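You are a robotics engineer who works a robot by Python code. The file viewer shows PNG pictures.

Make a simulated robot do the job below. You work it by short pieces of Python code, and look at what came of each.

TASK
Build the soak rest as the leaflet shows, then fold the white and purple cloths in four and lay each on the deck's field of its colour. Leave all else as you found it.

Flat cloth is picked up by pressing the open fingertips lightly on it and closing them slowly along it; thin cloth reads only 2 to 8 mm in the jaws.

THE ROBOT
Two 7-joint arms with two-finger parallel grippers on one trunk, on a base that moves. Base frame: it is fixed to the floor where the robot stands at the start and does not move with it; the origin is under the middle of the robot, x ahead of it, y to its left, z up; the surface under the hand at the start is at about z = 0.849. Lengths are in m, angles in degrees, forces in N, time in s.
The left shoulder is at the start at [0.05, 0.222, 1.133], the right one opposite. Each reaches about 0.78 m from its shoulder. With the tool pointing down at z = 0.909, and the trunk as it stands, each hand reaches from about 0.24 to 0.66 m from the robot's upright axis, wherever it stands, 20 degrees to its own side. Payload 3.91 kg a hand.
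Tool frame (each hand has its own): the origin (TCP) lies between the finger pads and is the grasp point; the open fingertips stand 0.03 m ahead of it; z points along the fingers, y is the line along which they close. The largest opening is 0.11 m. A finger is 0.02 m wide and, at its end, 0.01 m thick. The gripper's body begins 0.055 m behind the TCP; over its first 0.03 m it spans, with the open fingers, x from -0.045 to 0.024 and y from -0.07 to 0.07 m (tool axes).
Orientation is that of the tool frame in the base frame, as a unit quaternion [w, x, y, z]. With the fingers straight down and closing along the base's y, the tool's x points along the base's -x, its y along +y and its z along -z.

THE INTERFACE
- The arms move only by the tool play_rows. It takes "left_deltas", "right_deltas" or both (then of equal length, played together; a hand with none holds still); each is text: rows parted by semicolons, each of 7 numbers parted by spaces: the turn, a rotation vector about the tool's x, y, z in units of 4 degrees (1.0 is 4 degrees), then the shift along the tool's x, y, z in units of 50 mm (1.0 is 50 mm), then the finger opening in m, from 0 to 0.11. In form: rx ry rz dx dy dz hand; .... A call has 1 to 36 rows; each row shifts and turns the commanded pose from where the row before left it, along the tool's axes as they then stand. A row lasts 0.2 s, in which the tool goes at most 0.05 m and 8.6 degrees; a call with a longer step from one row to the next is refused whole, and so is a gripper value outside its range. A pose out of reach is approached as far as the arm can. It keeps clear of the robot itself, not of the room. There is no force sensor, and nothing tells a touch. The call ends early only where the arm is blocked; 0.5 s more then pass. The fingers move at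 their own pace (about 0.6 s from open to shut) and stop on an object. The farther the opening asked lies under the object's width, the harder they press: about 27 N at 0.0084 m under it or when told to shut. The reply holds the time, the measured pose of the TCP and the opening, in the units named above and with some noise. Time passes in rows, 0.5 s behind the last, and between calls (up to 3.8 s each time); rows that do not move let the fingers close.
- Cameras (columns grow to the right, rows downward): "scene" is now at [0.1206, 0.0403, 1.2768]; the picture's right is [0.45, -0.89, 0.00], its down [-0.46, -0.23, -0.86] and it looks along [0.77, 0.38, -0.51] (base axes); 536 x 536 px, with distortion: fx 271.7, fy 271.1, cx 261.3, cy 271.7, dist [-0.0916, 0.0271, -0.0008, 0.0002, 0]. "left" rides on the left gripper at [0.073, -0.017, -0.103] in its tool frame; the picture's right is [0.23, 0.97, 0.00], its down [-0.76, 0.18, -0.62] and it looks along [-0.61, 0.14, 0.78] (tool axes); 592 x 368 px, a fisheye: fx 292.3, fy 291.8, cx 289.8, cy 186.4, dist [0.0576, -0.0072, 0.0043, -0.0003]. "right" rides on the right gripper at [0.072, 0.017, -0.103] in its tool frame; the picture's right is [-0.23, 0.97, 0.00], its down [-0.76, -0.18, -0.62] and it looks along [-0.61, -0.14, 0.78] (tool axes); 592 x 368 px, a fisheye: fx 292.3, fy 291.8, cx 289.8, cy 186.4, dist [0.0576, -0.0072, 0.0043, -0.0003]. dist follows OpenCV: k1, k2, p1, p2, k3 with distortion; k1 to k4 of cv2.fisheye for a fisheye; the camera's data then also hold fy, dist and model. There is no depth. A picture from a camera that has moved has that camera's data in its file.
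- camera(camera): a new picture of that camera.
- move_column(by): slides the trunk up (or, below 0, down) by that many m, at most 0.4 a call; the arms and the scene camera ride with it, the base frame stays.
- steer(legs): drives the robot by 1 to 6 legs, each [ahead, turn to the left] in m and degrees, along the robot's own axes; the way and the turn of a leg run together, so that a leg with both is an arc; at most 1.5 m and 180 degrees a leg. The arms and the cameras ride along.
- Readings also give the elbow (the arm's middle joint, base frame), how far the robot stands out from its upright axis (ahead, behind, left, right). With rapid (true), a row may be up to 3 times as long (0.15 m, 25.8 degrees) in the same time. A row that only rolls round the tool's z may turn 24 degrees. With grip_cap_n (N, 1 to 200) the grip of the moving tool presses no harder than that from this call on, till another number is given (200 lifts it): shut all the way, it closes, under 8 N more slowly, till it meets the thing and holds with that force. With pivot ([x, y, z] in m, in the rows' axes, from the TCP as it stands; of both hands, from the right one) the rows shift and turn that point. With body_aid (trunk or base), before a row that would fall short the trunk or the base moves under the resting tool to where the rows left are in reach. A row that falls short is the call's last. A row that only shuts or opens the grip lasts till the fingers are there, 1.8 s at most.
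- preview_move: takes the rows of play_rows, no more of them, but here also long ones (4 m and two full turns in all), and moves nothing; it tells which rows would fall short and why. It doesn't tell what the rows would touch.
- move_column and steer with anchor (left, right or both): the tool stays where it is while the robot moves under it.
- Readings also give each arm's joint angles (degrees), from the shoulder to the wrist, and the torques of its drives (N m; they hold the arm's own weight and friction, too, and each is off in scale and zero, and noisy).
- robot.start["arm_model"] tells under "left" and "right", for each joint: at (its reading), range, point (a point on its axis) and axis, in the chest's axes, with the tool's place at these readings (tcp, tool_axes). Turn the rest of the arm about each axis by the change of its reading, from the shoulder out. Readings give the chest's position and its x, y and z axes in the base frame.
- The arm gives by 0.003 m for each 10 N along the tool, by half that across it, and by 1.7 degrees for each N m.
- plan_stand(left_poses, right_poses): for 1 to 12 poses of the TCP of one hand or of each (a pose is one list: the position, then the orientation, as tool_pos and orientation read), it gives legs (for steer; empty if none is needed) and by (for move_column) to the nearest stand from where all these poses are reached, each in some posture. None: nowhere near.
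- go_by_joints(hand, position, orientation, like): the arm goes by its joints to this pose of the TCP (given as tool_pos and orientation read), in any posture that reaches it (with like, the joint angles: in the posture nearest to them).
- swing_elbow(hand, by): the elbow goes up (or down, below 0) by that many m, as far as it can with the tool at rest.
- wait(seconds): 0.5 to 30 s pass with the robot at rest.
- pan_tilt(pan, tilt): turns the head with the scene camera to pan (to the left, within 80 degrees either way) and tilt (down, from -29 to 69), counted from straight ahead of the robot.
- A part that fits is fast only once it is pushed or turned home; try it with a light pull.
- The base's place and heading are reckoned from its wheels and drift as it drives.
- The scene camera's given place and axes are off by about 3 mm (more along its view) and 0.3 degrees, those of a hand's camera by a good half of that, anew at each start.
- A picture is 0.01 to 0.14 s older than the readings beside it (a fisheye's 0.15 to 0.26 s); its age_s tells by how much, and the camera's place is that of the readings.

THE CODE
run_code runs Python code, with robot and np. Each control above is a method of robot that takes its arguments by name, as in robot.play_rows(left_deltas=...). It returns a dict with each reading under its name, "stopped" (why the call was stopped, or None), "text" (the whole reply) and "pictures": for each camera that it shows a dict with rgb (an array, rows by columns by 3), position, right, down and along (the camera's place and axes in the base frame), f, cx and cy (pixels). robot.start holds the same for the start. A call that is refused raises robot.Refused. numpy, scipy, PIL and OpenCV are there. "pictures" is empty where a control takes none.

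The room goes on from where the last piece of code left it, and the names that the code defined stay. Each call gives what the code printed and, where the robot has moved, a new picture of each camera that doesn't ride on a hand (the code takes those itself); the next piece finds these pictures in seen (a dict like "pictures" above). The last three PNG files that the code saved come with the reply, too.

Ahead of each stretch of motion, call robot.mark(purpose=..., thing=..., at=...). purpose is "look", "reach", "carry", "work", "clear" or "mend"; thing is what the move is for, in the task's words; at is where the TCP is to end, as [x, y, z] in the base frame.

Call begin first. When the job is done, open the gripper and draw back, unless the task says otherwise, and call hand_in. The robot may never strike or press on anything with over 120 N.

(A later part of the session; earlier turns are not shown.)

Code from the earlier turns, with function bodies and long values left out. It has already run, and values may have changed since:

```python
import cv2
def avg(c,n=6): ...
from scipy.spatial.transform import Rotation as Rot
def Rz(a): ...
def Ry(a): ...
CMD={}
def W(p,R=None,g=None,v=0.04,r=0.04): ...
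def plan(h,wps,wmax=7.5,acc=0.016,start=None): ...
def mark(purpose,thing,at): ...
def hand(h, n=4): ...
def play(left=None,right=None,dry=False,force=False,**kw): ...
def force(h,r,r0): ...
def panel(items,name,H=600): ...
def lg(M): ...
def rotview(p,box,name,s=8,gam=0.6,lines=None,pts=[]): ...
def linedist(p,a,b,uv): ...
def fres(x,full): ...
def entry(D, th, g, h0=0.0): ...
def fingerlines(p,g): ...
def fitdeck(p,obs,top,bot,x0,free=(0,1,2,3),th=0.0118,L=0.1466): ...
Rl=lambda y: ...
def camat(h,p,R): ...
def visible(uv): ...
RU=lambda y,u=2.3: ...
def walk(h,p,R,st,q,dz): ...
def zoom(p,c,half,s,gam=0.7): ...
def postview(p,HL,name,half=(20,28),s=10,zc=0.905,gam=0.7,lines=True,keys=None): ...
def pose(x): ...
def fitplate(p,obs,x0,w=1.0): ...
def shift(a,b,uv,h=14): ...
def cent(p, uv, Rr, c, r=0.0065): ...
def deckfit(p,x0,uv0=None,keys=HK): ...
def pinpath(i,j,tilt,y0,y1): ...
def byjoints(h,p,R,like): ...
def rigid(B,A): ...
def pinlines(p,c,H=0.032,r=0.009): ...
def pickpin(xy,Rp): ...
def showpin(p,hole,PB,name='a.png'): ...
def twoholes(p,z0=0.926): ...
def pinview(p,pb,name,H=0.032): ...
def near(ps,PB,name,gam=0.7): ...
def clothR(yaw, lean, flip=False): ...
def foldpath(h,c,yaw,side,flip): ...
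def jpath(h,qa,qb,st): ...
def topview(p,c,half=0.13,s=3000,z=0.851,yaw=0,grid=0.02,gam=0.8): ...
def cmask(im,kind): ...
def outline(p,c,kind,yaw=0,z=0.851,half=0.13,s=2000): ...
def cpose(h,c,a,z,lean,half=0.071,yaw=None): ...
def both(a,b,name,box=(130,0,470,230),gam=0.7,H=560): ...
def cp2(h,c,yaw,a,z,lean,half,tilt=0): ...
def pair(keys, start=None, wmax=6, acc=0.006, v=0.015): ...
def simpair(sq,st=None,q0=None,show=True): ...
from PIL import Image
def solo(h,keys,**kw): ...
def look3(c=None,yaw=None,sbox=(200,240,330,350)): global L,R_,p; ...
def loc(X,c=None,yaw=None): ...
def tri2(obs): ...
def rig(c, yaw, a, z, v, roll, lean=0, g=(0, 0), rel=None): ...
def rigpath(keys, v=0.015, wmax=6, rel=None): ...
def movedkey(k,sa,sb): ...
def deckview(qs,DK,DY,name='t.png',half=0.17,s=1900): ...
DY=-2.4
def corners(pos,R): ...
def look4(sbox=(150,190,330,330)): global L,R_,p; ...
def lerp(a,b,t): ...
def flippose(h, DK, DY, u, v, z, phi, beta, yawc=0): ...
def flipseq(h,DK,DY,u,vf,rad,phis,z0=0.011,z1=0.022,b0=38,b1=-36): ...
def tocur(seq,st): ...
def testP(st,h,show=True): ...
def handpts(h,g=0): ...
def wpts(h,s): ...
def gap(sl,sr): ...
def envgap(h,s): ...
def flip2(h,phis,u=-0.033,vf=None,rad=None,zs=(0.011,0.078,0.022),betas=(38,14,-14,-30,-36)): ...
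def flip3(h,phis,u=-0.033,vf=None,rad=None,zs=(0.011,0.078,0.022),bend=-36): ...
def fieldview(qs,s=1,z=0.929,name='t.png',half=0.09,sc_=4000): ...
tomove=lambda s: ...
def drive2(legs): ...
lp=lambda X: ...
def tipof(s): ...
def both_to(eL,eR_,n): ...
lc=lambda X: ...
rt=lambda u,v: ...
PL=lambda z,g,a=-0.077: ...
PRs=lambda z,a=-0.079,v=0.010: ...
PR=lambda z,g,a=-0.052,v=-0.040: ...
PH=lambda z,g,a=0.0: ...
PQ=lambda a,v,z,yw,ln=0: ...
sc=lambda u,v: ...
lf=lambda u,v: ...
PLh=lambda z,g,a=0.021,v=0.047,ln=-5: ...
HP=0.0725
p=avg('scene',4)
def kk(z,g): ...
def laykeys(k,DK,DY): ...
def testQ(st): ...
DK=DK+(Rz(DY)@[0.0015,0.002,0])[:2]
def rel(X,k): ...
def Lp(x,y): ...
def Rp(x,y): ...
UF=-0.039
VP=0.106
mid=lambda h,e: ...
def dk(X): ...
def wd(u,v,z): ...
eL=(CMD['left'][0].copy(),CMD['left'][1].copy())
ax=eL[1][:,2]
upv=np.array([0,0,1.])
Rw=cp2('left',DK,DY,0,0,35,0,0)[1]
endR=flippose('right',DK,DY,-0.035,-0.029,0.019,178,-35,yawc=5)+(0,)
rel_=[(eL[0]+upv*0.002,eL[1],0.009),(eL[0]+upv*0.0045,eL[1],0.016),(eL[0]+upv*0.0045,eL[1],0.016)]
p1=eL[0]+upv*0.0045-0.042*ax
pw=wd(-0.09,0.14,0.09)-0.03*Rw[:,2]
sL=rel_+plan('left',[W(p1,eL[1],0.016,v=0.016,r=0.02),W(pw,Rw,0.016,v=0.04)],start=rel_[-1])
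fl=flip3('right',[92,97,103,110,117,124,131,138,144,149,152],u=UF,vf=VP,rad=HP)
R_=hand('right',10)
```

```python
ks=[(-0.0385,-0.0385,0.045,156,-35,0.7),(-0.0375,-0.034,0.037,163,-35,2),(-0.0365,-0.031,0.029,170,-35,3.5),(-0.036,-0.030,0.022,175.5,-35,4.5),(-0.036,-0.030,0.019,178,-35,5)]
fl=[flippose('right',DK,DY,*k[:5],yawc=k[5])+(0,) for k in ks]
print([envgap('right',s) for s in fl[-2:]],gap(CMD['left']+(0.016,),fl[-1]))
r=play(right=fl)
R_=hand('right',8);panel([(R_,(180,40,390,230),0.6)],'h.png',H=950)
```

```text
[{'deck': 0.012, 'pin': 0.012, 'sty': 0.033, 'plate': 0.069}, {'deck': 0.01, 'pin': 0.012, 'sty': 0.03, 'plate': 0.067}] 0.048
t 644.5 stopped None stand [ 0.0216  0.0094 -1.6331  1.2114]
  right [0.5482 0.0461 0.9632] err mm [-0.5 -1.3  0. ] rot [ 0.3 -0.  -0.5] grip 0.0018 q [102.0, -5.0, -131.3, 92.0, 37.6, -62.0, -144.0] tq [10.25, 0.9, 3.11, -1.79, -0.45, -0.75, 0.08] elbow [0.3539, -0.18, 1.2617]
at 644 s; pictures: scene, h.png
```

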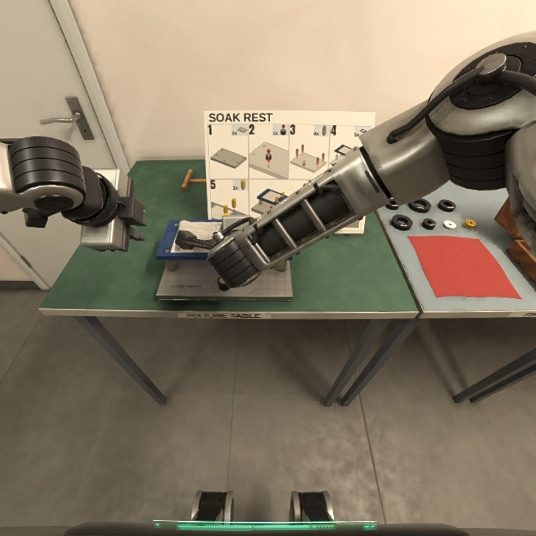

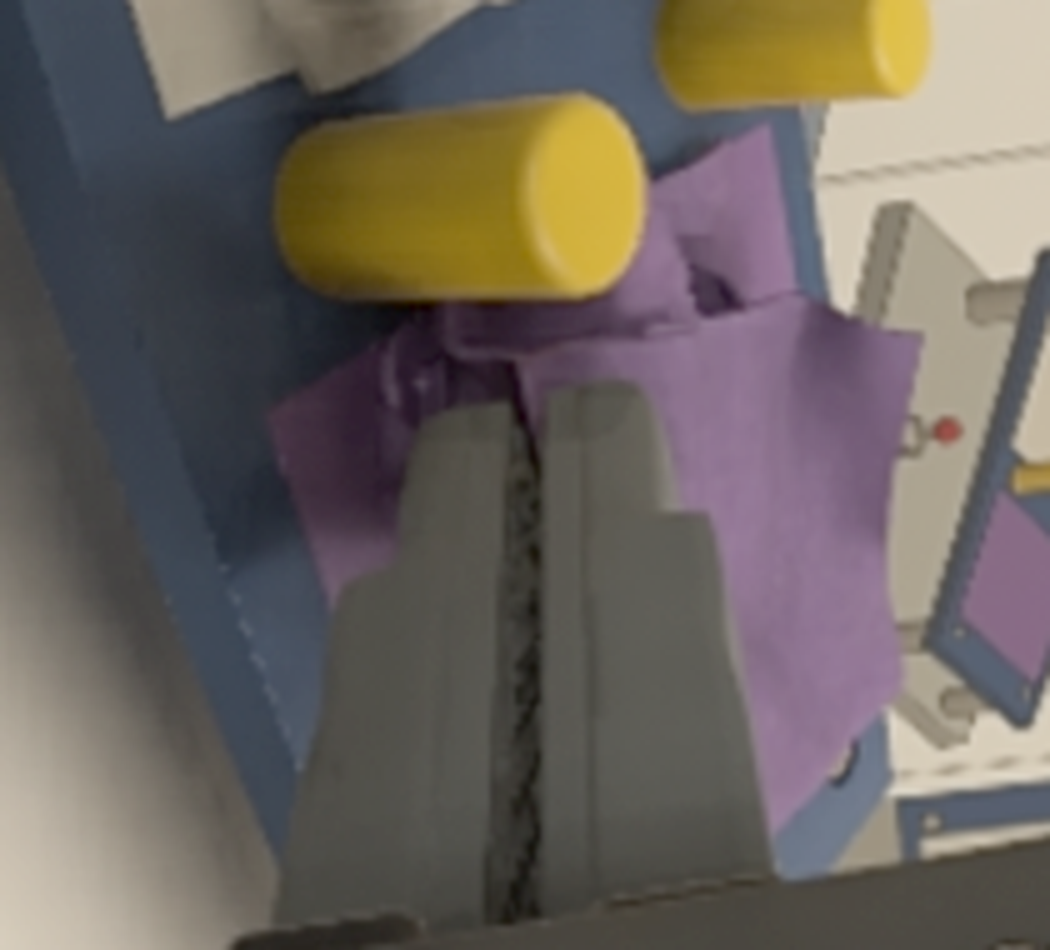

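```python
eR=(CMD['right'][0].copy(),CMD['right'][1].copy());ax=eR[1][:,2]
rel_=[(eR[0]+upv*0.001,eR[1],0.008),(eR[0]+upv*0.003,eR[1],0.015),(eR[0]+upv*0.003,eR[1],0.015)]
p1=eR[0]+upv*0.003-0.04*ax
pm,Rm=flippose('right',DK,DY,-0.085,-0.09,0.085,95,-20)
Re=cp2('right',DK,DY,0,0,35,0,0)[1];pe=wd(-0.09,-0.14,0.09)-0.03*Re[:,2]
sR=rel_+plan('right',[W(p1,eR[1],0.015,v=0.016,r=0.015),W(pm,Rm,0.015,v=0.03),W(pe,Re,0.015,v=0.03)],start=rel_[-1],wmax=8)
print(len(sR),{k:min(envgap('right',s)[k] for s in sR) for k in ('deck','pin','sty','plate')},min(gap(CMD['left']+(0.016,),s) for s in sR))
simpair({'right':sR});play(right=sR,dry=True)
```

```text
32 {'deck': 0.007, 'pin': 0.012, 'sty': 0.025, 'plate': 0.064} 0.047
   right 32 err 0.0 marg 9 min [  61   -5 -131   92  -26 -106 -145] max [106  25 -62 118  39 -62 -21] wrist r 0.29
32 rows; every row is in reach
at 644 s; pictures: scene
```

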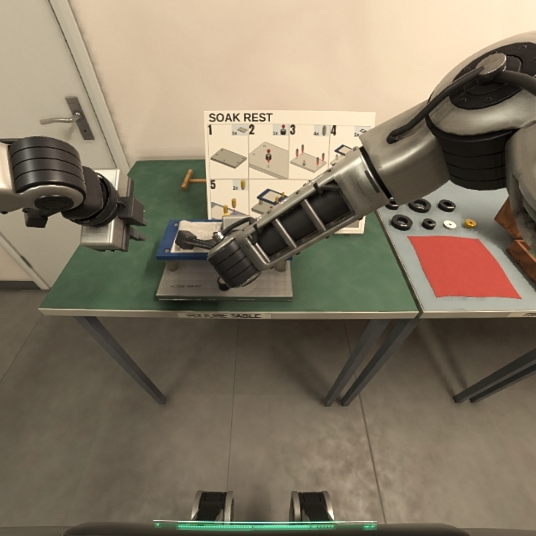

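```python
RH=flippose('right',DK,0,0,0,0,90,0)[1]
def Rpat(pitch,yaw=0,roll=0): return Rz(DY+yaw)@Ry(pitch)@RH@Rz(roll)
Re=Rpat(42,22);pe=wd(-0.065,-0.165,0.06)-0.03*Re[:,2]
pm=wd(-0.08,-0.07,0.065)-0.03*Rpat(37,8)[:,2];Rm=lerp((p1,eR[1],0),(pe,Re,0),0.35)[1] if False else eR[1]@Rot.from_rotvec(0.35*lg(eR[1].T@Re)).as_matrix()
sR=rel_+plan('right',[W(p1,eR[1],0.015,v=0.016,r=0.015),W(pm,Rm,0.015,v=0.03),W(pe,Re,0.015,v=0.03)],start=rel_[-1],wmax=8)
print(len(sR),{k:min(envgap('right',s)[k] for s in sR) for k in ('deck','pin','sty','plate')},min(gap(CMD['left']+(0.016,),s) for s in sR))
simpair({'right':sR});t=play(right=sR,dry=True)
if 'every row' in t and min(envgap('right',s)['pin'] for s in sR)>0.008:
    mark('clear','purple cloth',pe)
    r=play(right=sR)
    p=avg('scene',8);R_=hand('right',8);panel([(R_,(100,0,440,260),0.6)],'h.png',H=900)
    Image.fromarray(cv2.resize(p['rgb'][195:275,160:300],None,fx=9,fy=9,interpolation=cv2.INTER_CUBIC)).save('s.png');fieldview([p,R_],-1,z=0.932)
```

```text
17 {'deck': 0.007, 'pin': 0.012, 'sty': 0.025, 'plate': 0.064} 0.047
   right 17 err 0.0 marg 16 min [  96   -5 -131   92   34  -68 -145] max [ 107   40 -113  118   40  -53  -98] wrist r 0.34
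17 rows; every row is in reach
t 648.3 stopped None stand [ 0.0217  0.0095 -1.6331  1.2114]
  right [ 0.5154 -0.0941  1.005 ] err mm [-2.2 -2.  -2.1] rot [ 0.6  0.  -0.8] grip 0.0148 q [95.4, 40.7, -112.6, 118.2, 33.1, -53.1, -96.8] tq [9.28, -0.13, 4.45, 0.23, -0.52, 0.17, 0.06] elbow [0.2958, -0.3997, 1.2272]
at 648 s; pictures: scene, h.png, s.png, t.png
```

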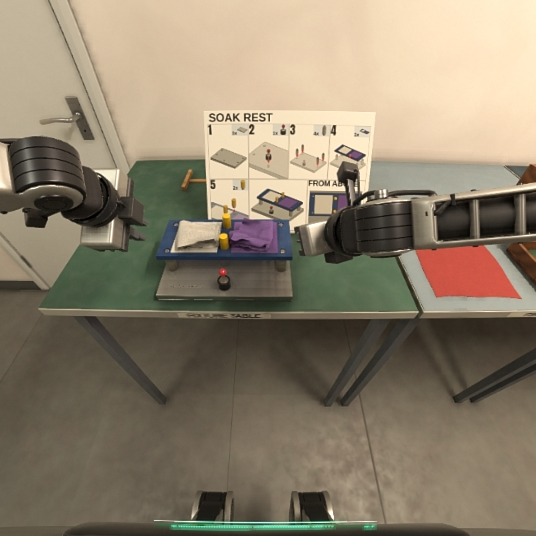

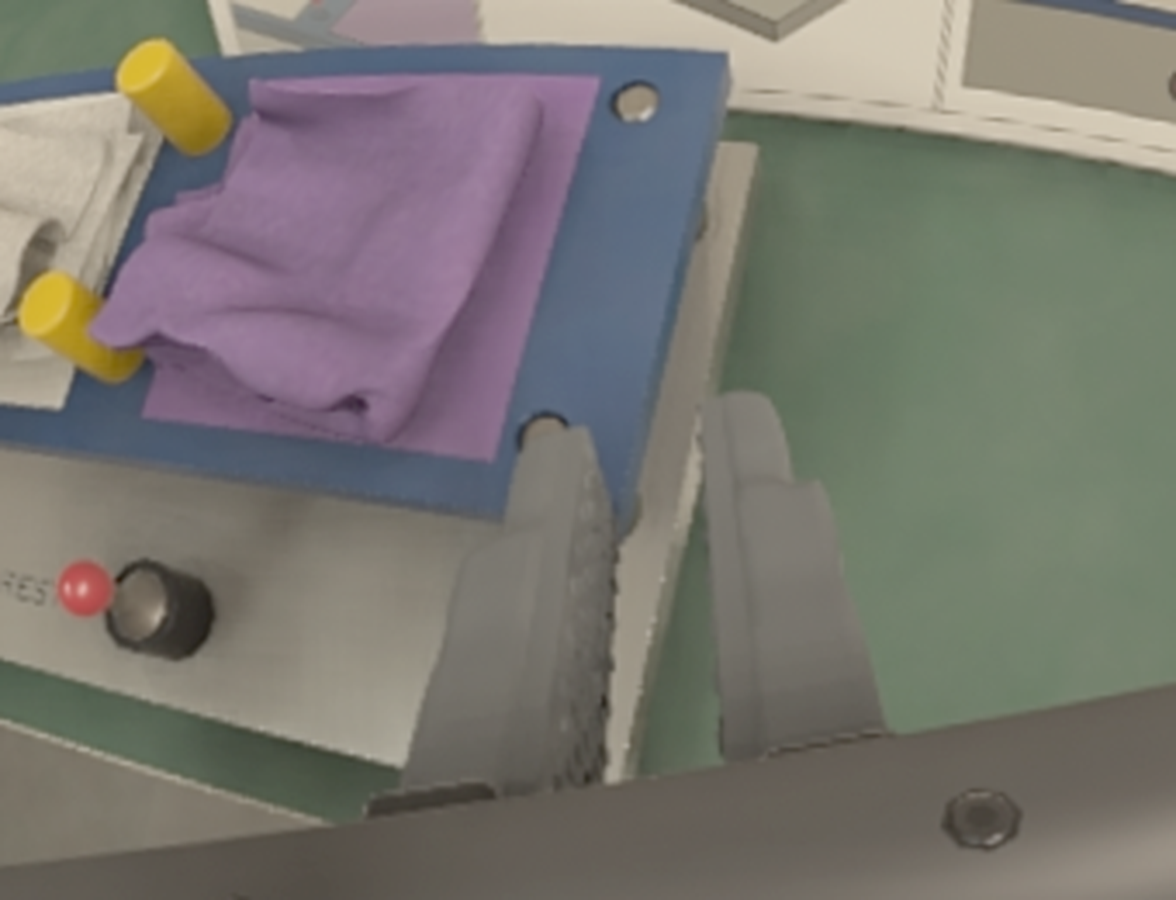

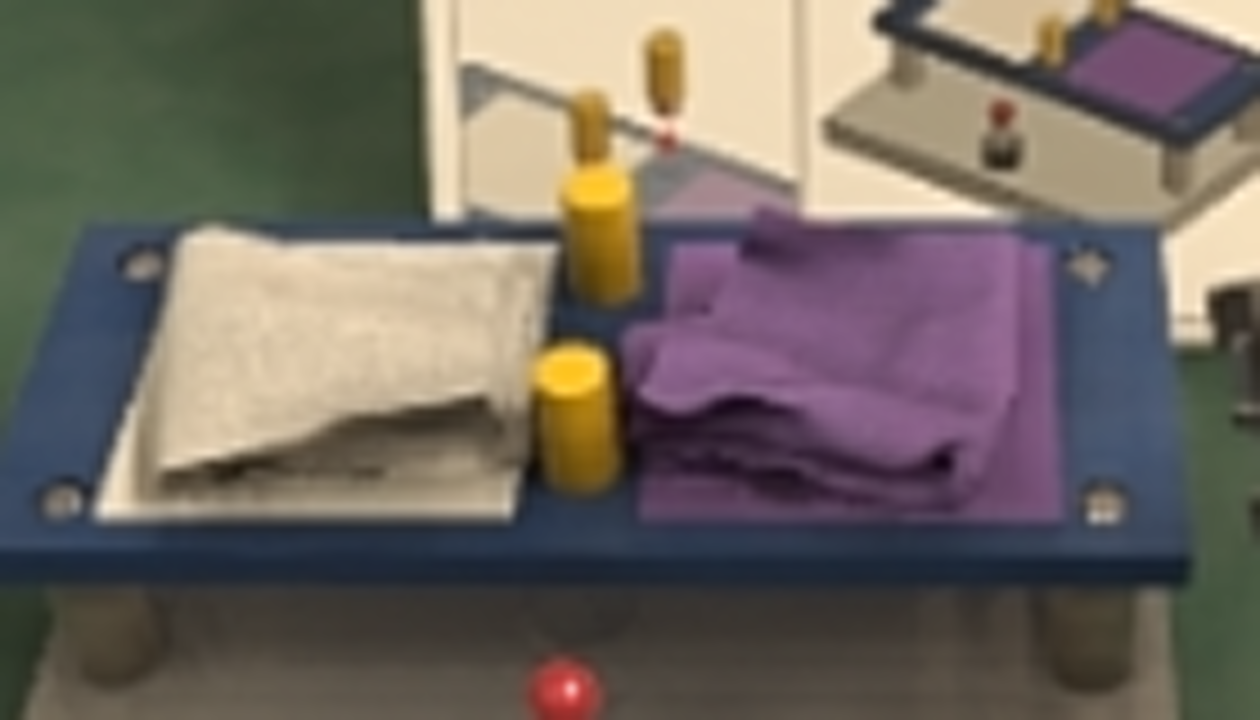

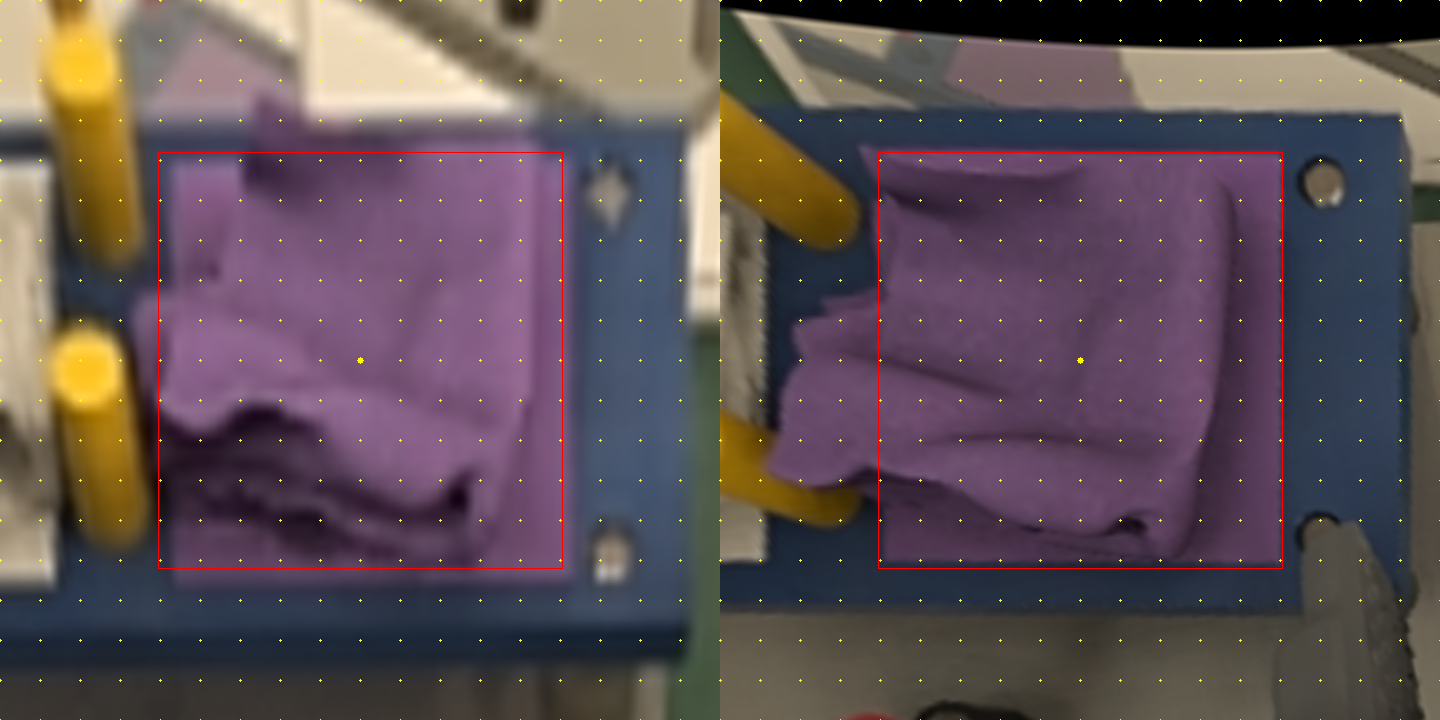

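```python
p=avg('scene',16);R_=hand('right',16);L=hand('left',8)
def Sx(x,y): return (p,160+x/9-0.44,195+y/9-0.44)
def Rx_(x,y): return (R_,100+x/3.4615-0.36,y/3.4615-0.36)
for n,a,b in (('pin far top',(597,185),(146,68)),('pin near top',(573,366),(47,303)),('field FR',(1052,245),(599,77)),('field NR',(1065,520),(493,461)),('field NL',(638,520),(143,416)),('top far corner',(762,203),(252,80)),('held',(640,405),(92,330)),('bulge',(625,328),(148,215)),('bulge2',(640,322),(177,195)),('fold far',(1015,238),(537,95)),('fold near',(975,500),(385,440))):
    X,e=tri2([Sx(*a),Rx_(*b)]);print(n,dk(X),e)
def enh(im,k=2.0,s=6):
    f=im.astype(float);g=cv2.GaussianBlur(f,(0,0),s);return np.clip(g+(f-g)*k,0,255).astype(np.uint8)
a=cv2.resize(R_['rgb'][5:140,105:285],None,fx=7,fy=7,interpolation=cv2.INTER_CUBIC);a=(255*(a/255.)**0.6).astype(np.uint8)
Image.fromarray(enh(a,2.2,25)).save('h.png')
a=cv2.resize(p['rgb'][208:260,220:285],None,fx=18,fy=18,interpolation=cv2.INTER_CUBIC);a=(255*(a/255.)**0.6).astype(np.uint8)
Image.fromarray(enh(a,2.0,40)).save('s.png')
```

```text
pin far top [ 0.0357 -0.0019  0.0345] [array([-0.1, -0.2]), array([0.2, 0.5])]
pin near top [-0.0338 -0.0032  0.0349] [array([-0.2, -0.5]), array([0.8, 1.2])]
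field FR [ 0.0476 -0.1171  0.0083] [array([-0.3, -0.5]), array([0.8, 1.3])]
field NR [-0.0519 -0.117   0.0048] [array([-0.8, -0.7]), array([2.1, 2.1])]
field NL [-0.0507 -0.0167  0.0026] [array([-0.5, -0.8]), array([1.5, 1.8])]
top far corner [ 0.0247 -0.044   0.038 ] [array([-0.2, -0.5]), array([0.6, 1.2])]
held [-0.0396 -0.0182  0.0298] [array([-0.6, -1.2]), array([1.9, 2.7])]
bulge [-0.0022 -0.011   0.0205] [array([-0.3, -0.6]), array([0.9, 1.3])]
bulge2 [ 0.0064 -0.0134  0.0155] [array([-0.3, -0.7]), array([0.9, 1.5])]
fold far [ 0.034  -0.1075  0.0195] [array([-0., -0.]), array([0., 0.])]
fold near [-0.0533 -0.0954  0.0131] [array([-0.9, -1. ]), array([2.5, 2.8])]
at 648 s; pictures: h.png, s.png
```

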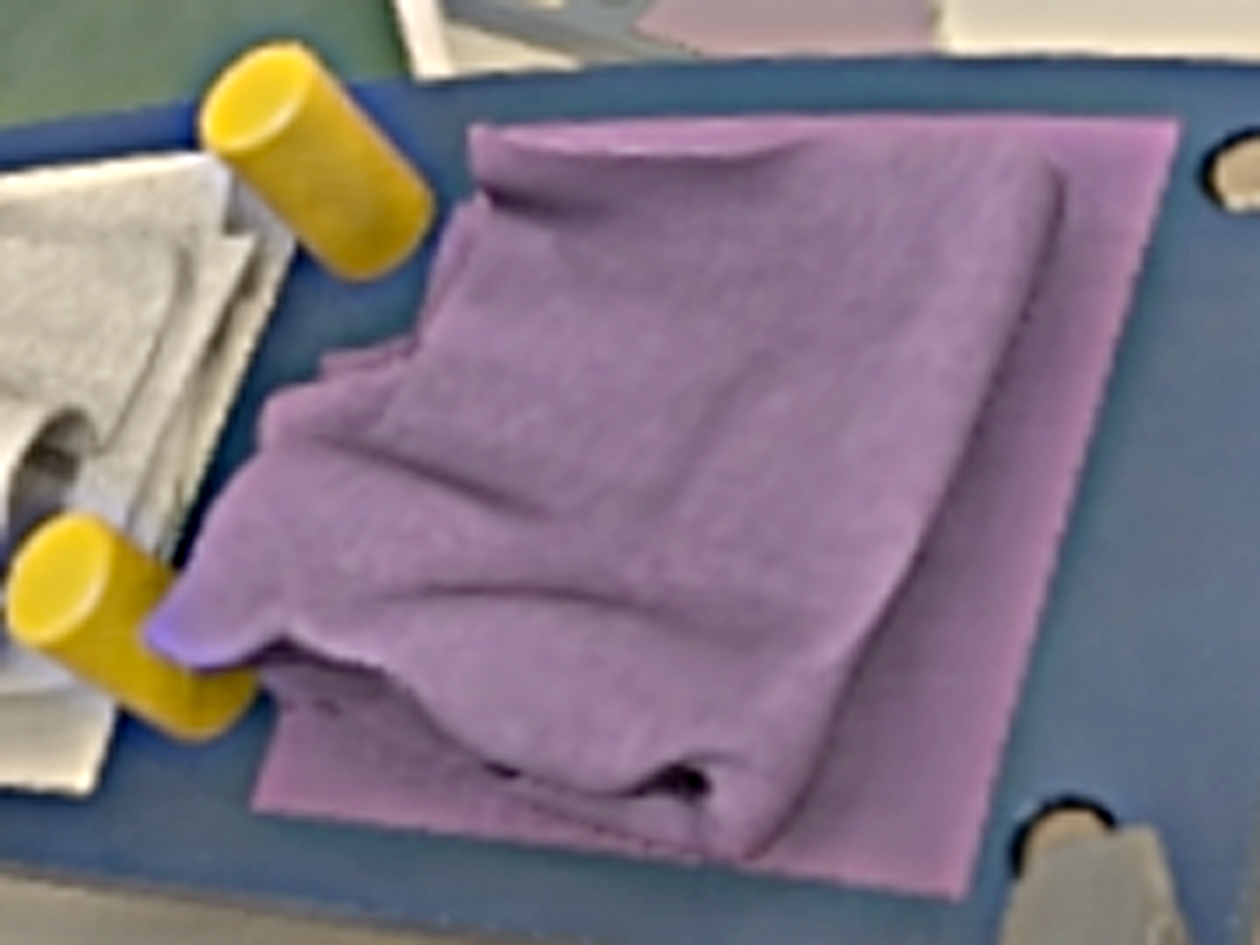

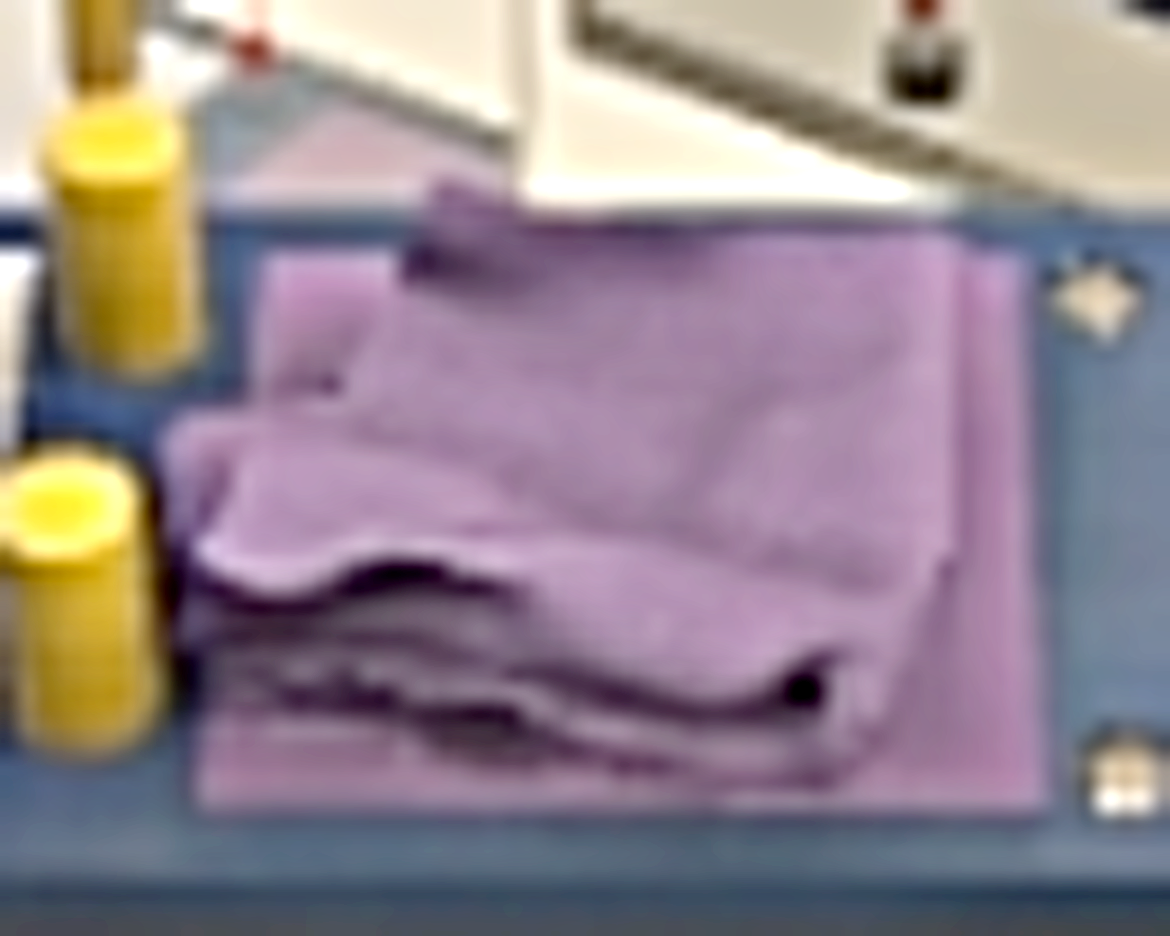

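```python
a=cv2.resize(R_['rgb'][10:140,20:170],None,fx=7,fy=7,interpolation=cv2.INTER_CUBIC)
Image.fromarray(enh(a,2.0,25)).save('h.png')
a=cv2.resize(p['rgb'][208:260,165:230],None,fx=18,fy=18,interpolation=cv2.INTER_CUBIC)
Image.fromarray(enh(a,2.0,40)).save('s.png')
a=cv2.resize(L['rgb'][55:230,225:370],None,fx=6,fy=6,interpolation=cv2.INTER_CUBIC)
Image.fromarray(enh(a,2.0,25)).save('t.png')
```

```text
at 648 s; pictures: h.png, s.png, t.png
```

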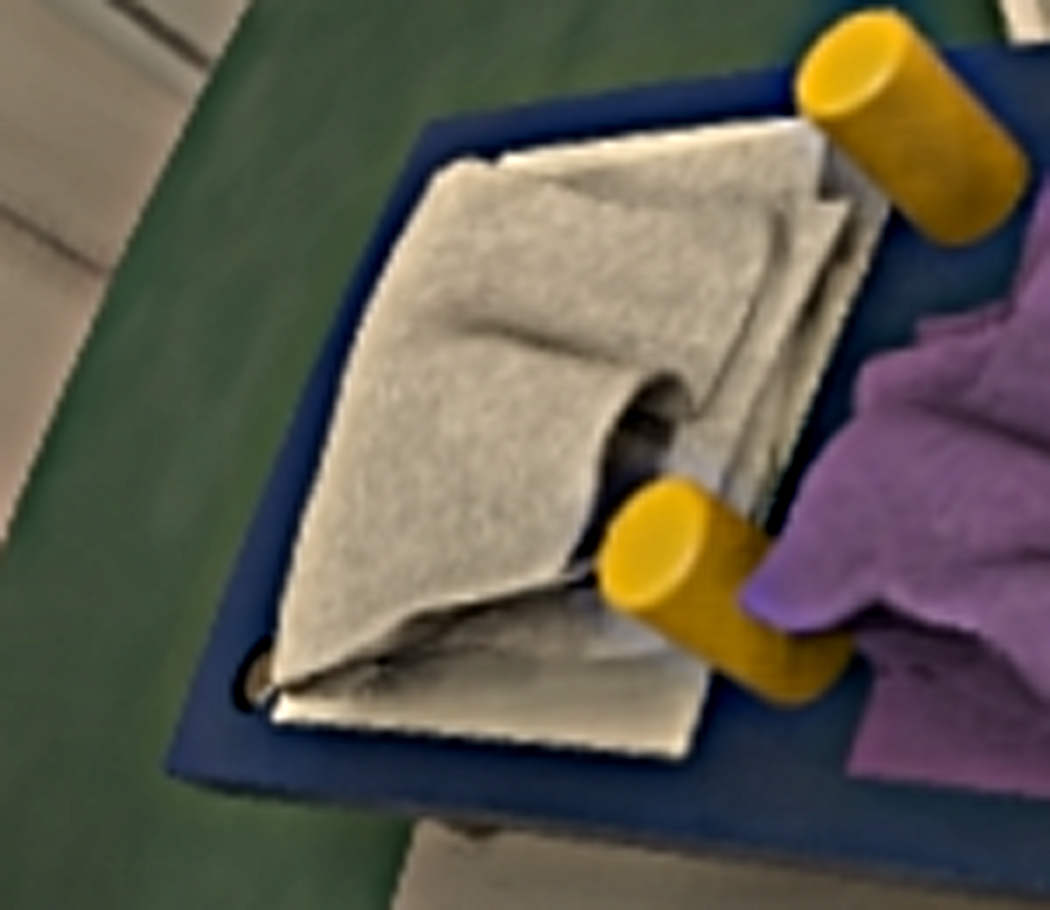

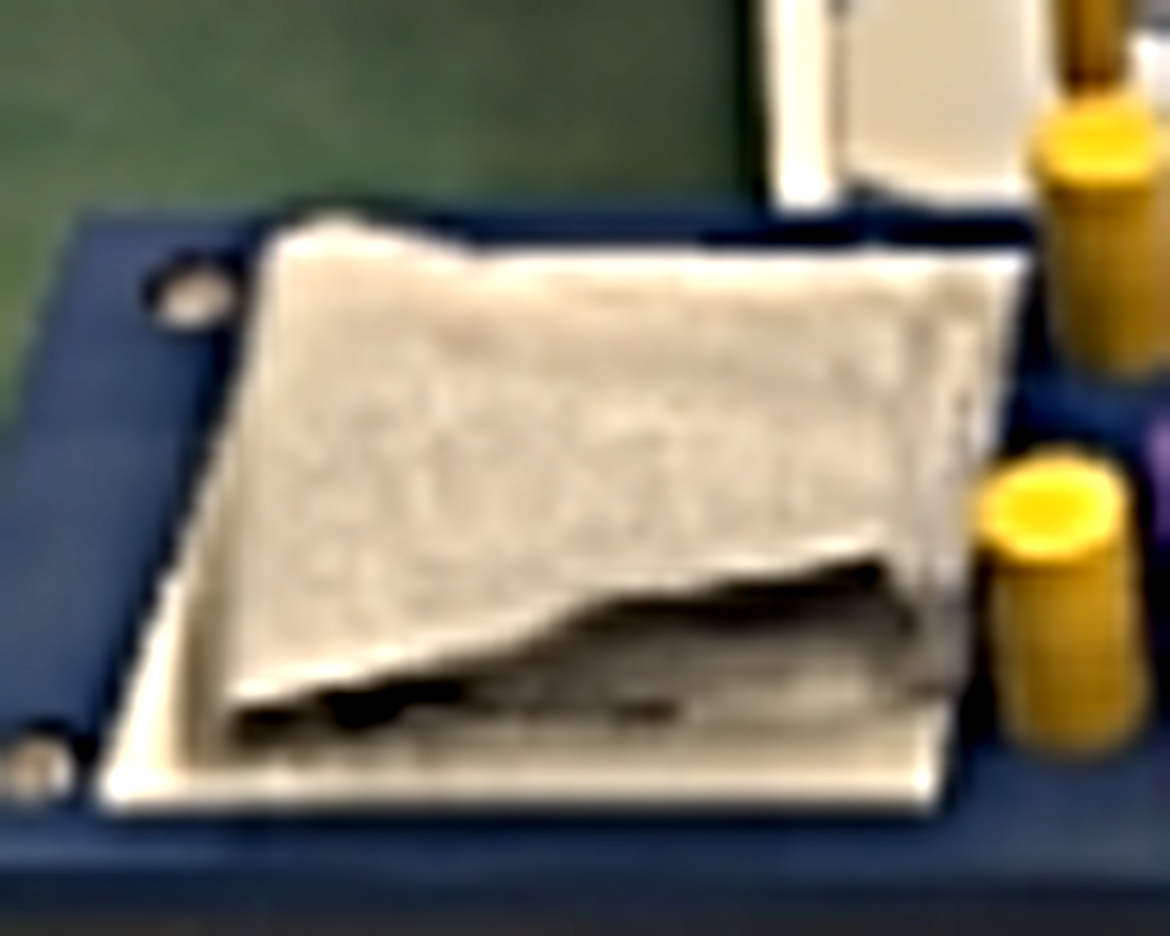

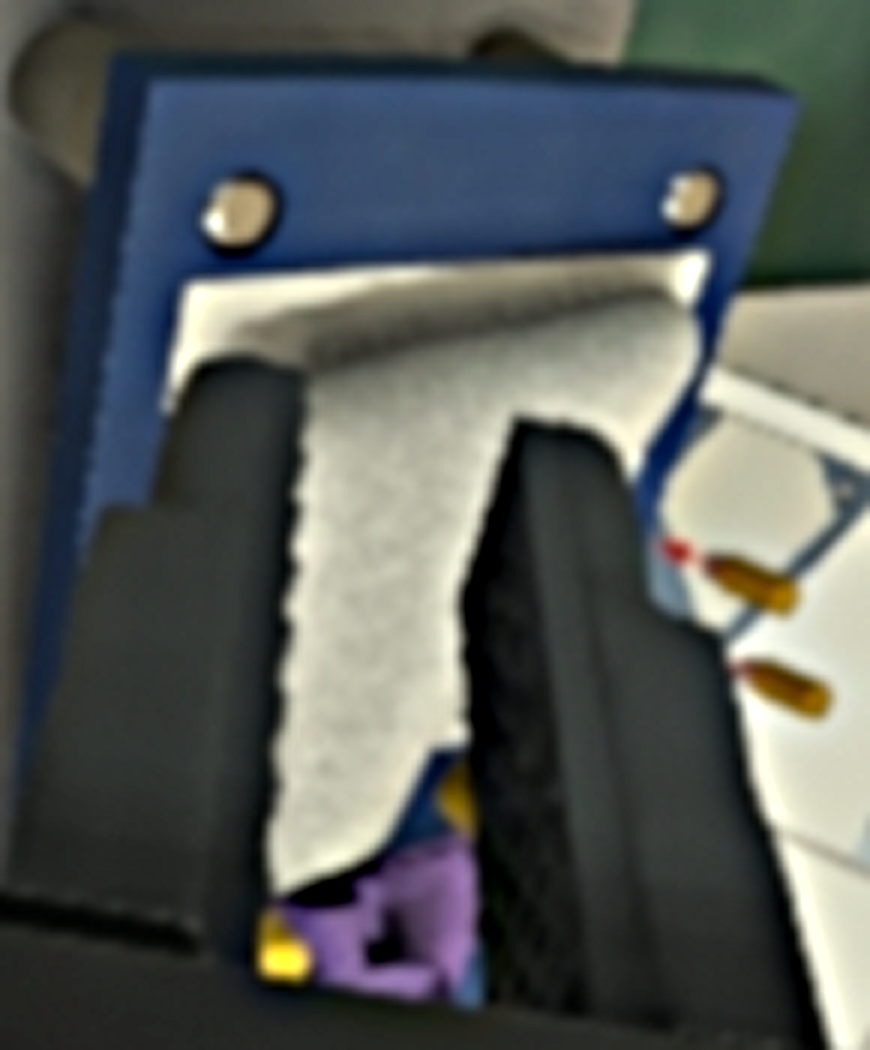

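```python
def tp(R,u,v,z,g=0): return (wd(u,v,z)-0.03*R[:,2],R,g)
RL=cp2('left',DK,DY,0,0,22,0,0)[1]
hv=tp(RL,-0.028,0.036,0.045)
sL=plan('left',[W(hv[0],RL,0.0,v=0.03)])
print({k:min(envgap('left',s)[k] for s in sL+[tp(RL,-0.031,0.036,0.01)]) for k in ('deck','pin','sty','plate')},gap(hv,CMD['right']+(0.015,)))
mark('reach','white cloth',hv[0])
r0L=play(left=sL)
L=hand('left',14);p=avg('scene',6)
a=cv2.resize(L['rgb'][60:240,220:420],None,fx=5.5,fy=5.5,interpolation=cv2.INTER_CUBIC);a=(255*(a/255.)**0.7).astype(np.uint8)
Image.fromarray(enh(a,1.8,25)).save('h.png')
```

```text
{'deck': 0.006, 'pin': 0.015, 'sty': 0.043, 'plate': 0.063} 0.127
t 650.0 stopped None stand [ 0.0217  0.0092 -1.6331  1.2118]
  left [0.5721 0.1119 0.9977] err mm [-0.7 -3.3 -2.1] rot [ 0.3  0.1 -0.2] grip 0.0001 q [100.3, 27.9, -111.5, 90.1, 78.4, -63.5, -24.1] tq [10.03, -0.42, 8.07, -0.54, -0.56, 0.18, 0.03] elbow [0.3502, 0.3455, 1.2531]
at 650 s; pictures: scene, h.png
```

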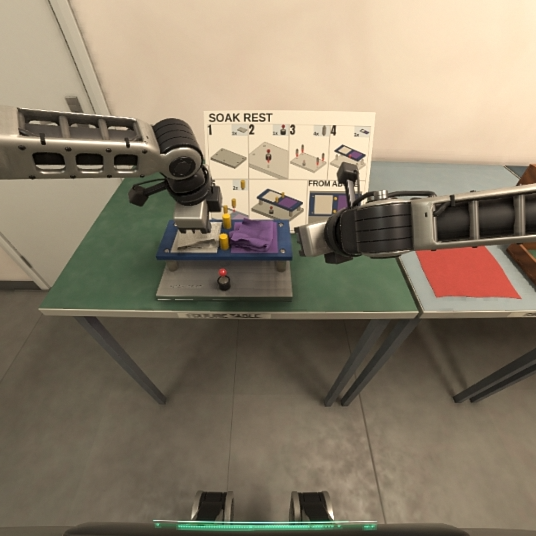

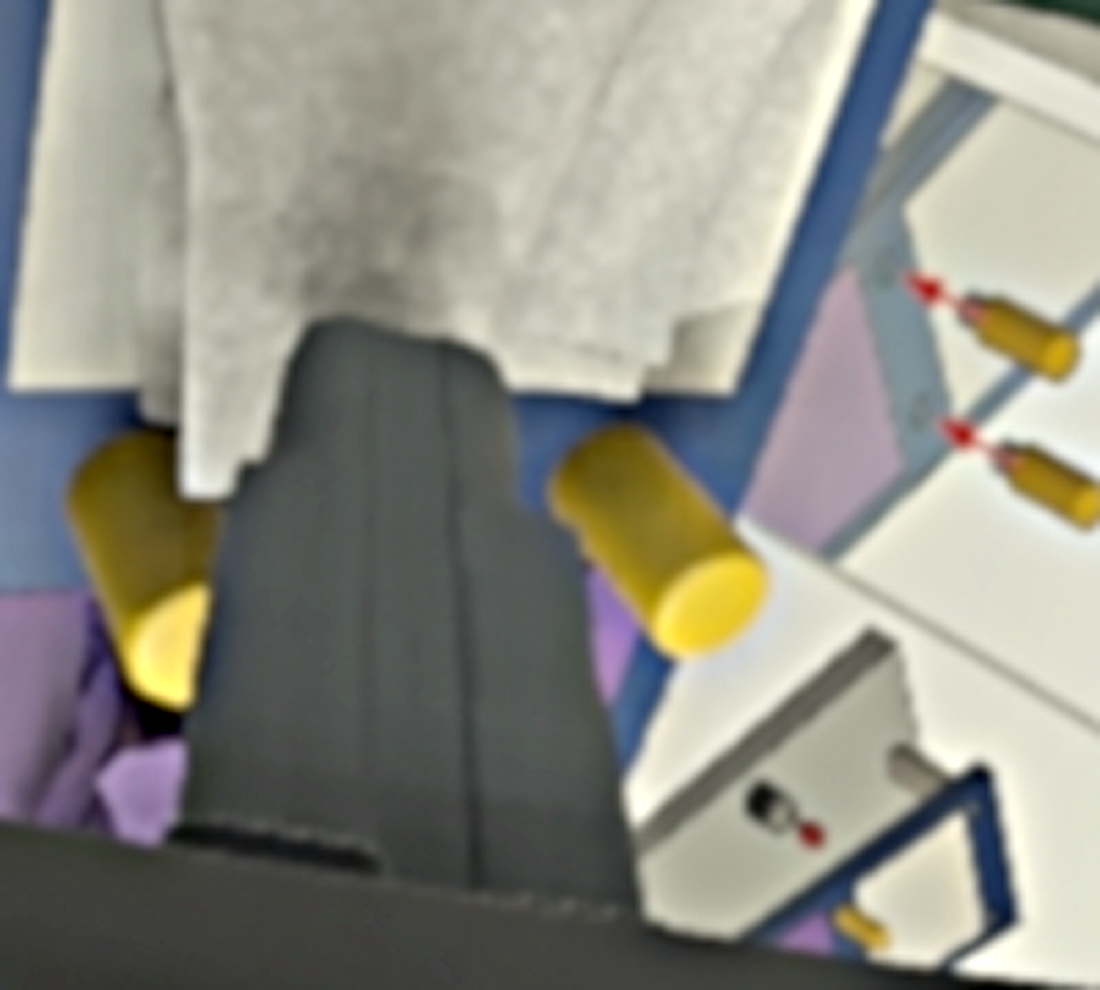

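```python
sL=[tp(RL,u,0.036,z) for u,z in ((-0.028,0.040),(-0.029,0.031),(-0.030,0.022),(-0.0315,0.015),(-0.0325,0.011),(-0.033,0.009),(-0.033,0.009))]
mark('work','white cloth',sL[-1][0])
r=play(left=sL);print(np.round(force('left',r,r0L),1))
L=hand('left',10);R_=hand('right',8)
a=cv2.resize(L['rgb'][60:240,220:420],None,fx=5,fy=5,interpolation=cv2.INTER_CUBIC);a=(255*(a/255.)**0.7).astype(np.uint8)
Image.fromarray(enh(a,1.6,25)).save('h.png')
a=cv2.resize(R_['rgb'][10:140,20:170],None,fx=6,fy=6,interpolation=cv2.INTER_CUBIC)
Image.fromarray(enh(a,1.6,25)).save('t.png')
```

```text
t 651.4 stopped None stand [ 0.0216  0.0093 -1.6331  1.2118]
  left [0.5676 0.113  0.9638] err mm [-0.2 -2.4 -0. ] rot [ 0.3 -0.1 -0.2] grip 0.0001 q [96.6, 27.6, -112.9, 90.2, 74.1, -60.7, -21.5] tq [9.87, -0.08, 7.71, -0.3, -0.44, 0.14, 0.0] elbow [0.3494, 0.3431, 1.2375]
[-1.2  0.9  0.2]
at 651 s; pictures: scene, h.png, t.png
```

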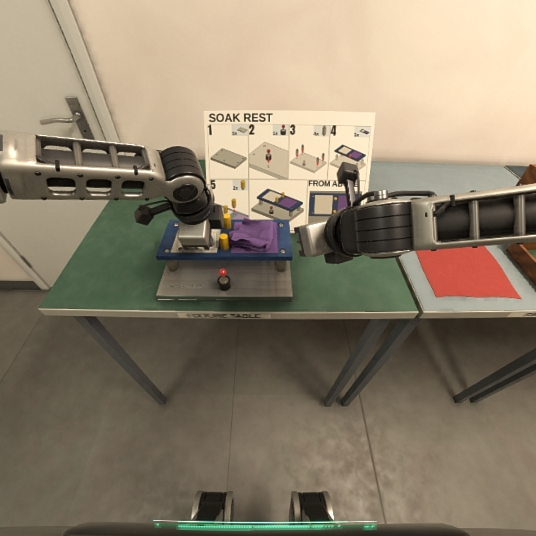

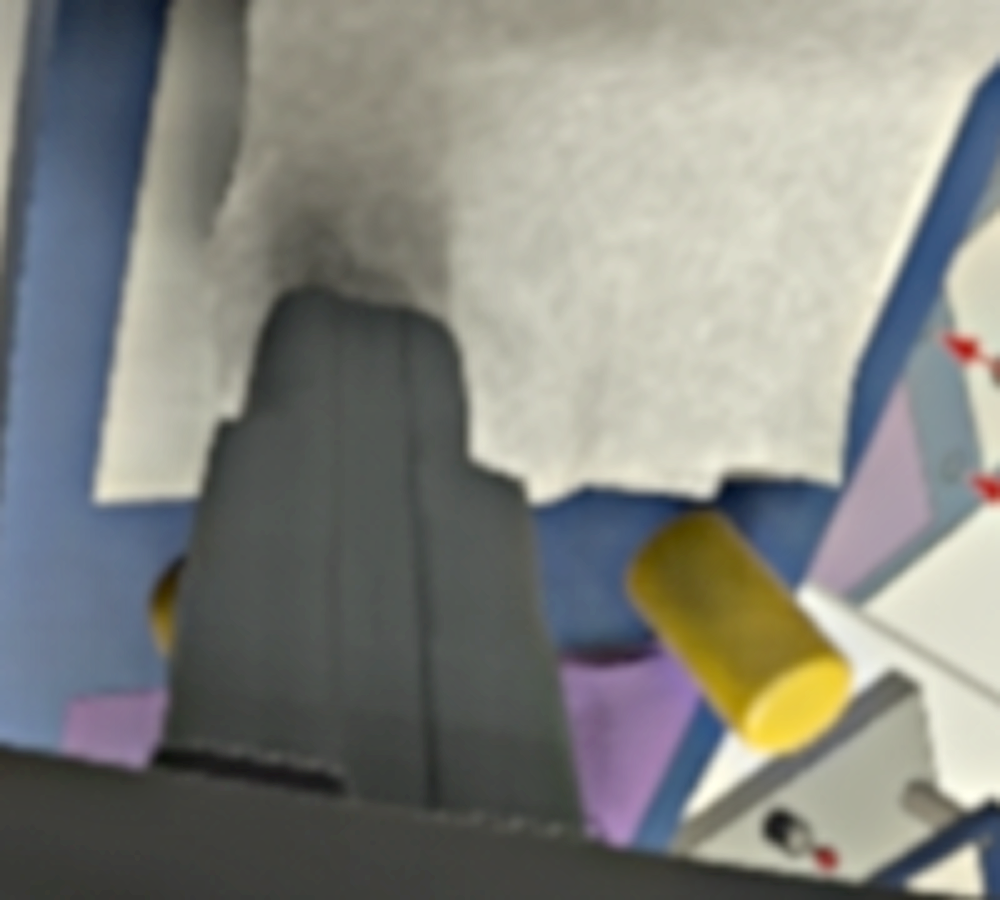

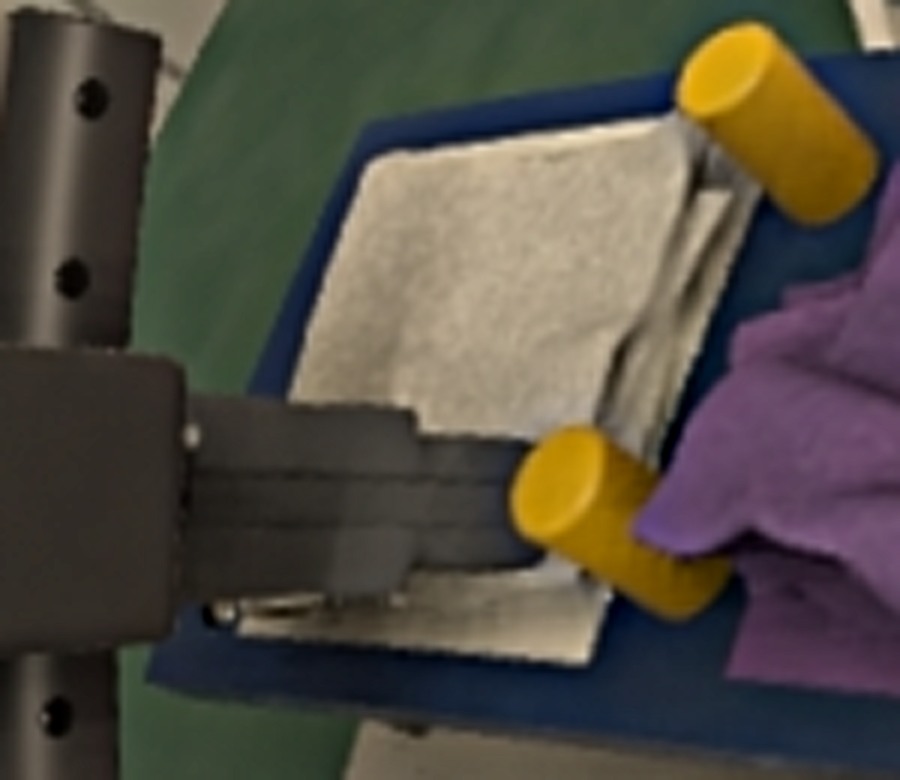

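```python
sL=[tp(RL,-0.033,0.036,z) for z in (0.007,0.0055,0.0055)]
r=play(left=sL);print(np.round(force('left',r,r0L),1))
RL2=cp2('left',DK,DY,0,0,30,0,0)[1];e=tp(RL2,-0.055,0.075,0.06)
mark('clear','white cloth',e[0])
r=play(left=plan('left',[W(tp(RL,-0.034,0.037,0.04)[0],RL,0,v=0.02,r=0.015),W(e[0],RL2,0,v=0.03)]))
L=hand('left',10);R_=hand('right',8);p=avg('scene',8)
a=cv2.resize(L['rgb'][40:240,220:420],None,fx=5,fy=5,interpolation=cv2.INTER_CUBIC);a=(255*(a/255.)**0.7).astype(np.uint8)
Image.fromarray(enh(a,1.6,25)).save('h.png')
a=cv2.resize(R_['rgb'][10:140,20:170],None,fx=6,fy=6,interpolation=cv2.INTER_CUBIC)
Image.fromarray(enh(a,1.6,25)).save('t.png')
Image.fromarray(cv2.resize(p['rgb'][195:275,160:300],None,fx=9,fy=9,interpolation=cv2.INTER_CUBIC)).save('s.png')
```

```text
t 652.1 stopped None stand [ 0.0211  0.0092 -1.6331  1.2119]
  left [0.5681 0.113  0.963 ] err mm [ 0.3 -2.4  2.7] rot [ 0.3 -0.3 -0.3] grip 0.0001 q [96.3, 27.7, -112.9, 90.1, 73.8, -60.5, -21.4] tq [8.28, 0.18, 5.93, -0.32, -0.13, 0.02, -0.07] elbow [0.3515, 0.3458, 1.2334]
[-1.2  1.8 -3.5]
t 653.6 stopped None stand [ 0.0216  0.0093 -1.6331  1.2115]
  left [0.5436 0.1526 1.0136] err mm [-0.1 -2.8  0.6] rot [ 0.3 -0.3 -0.1] grip 0.0001 q [103.8, 39.5, -114.3, 107.2, 65.0, -61.8, -14.2] tq [8.98, -1.46, 8.32, -0.9, -0.51, 0.04, -0.08] elbow [0.3184, 0.3996, 1.2635]
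at 654 s; pictures: scene, h.png, t.png, s.png
```

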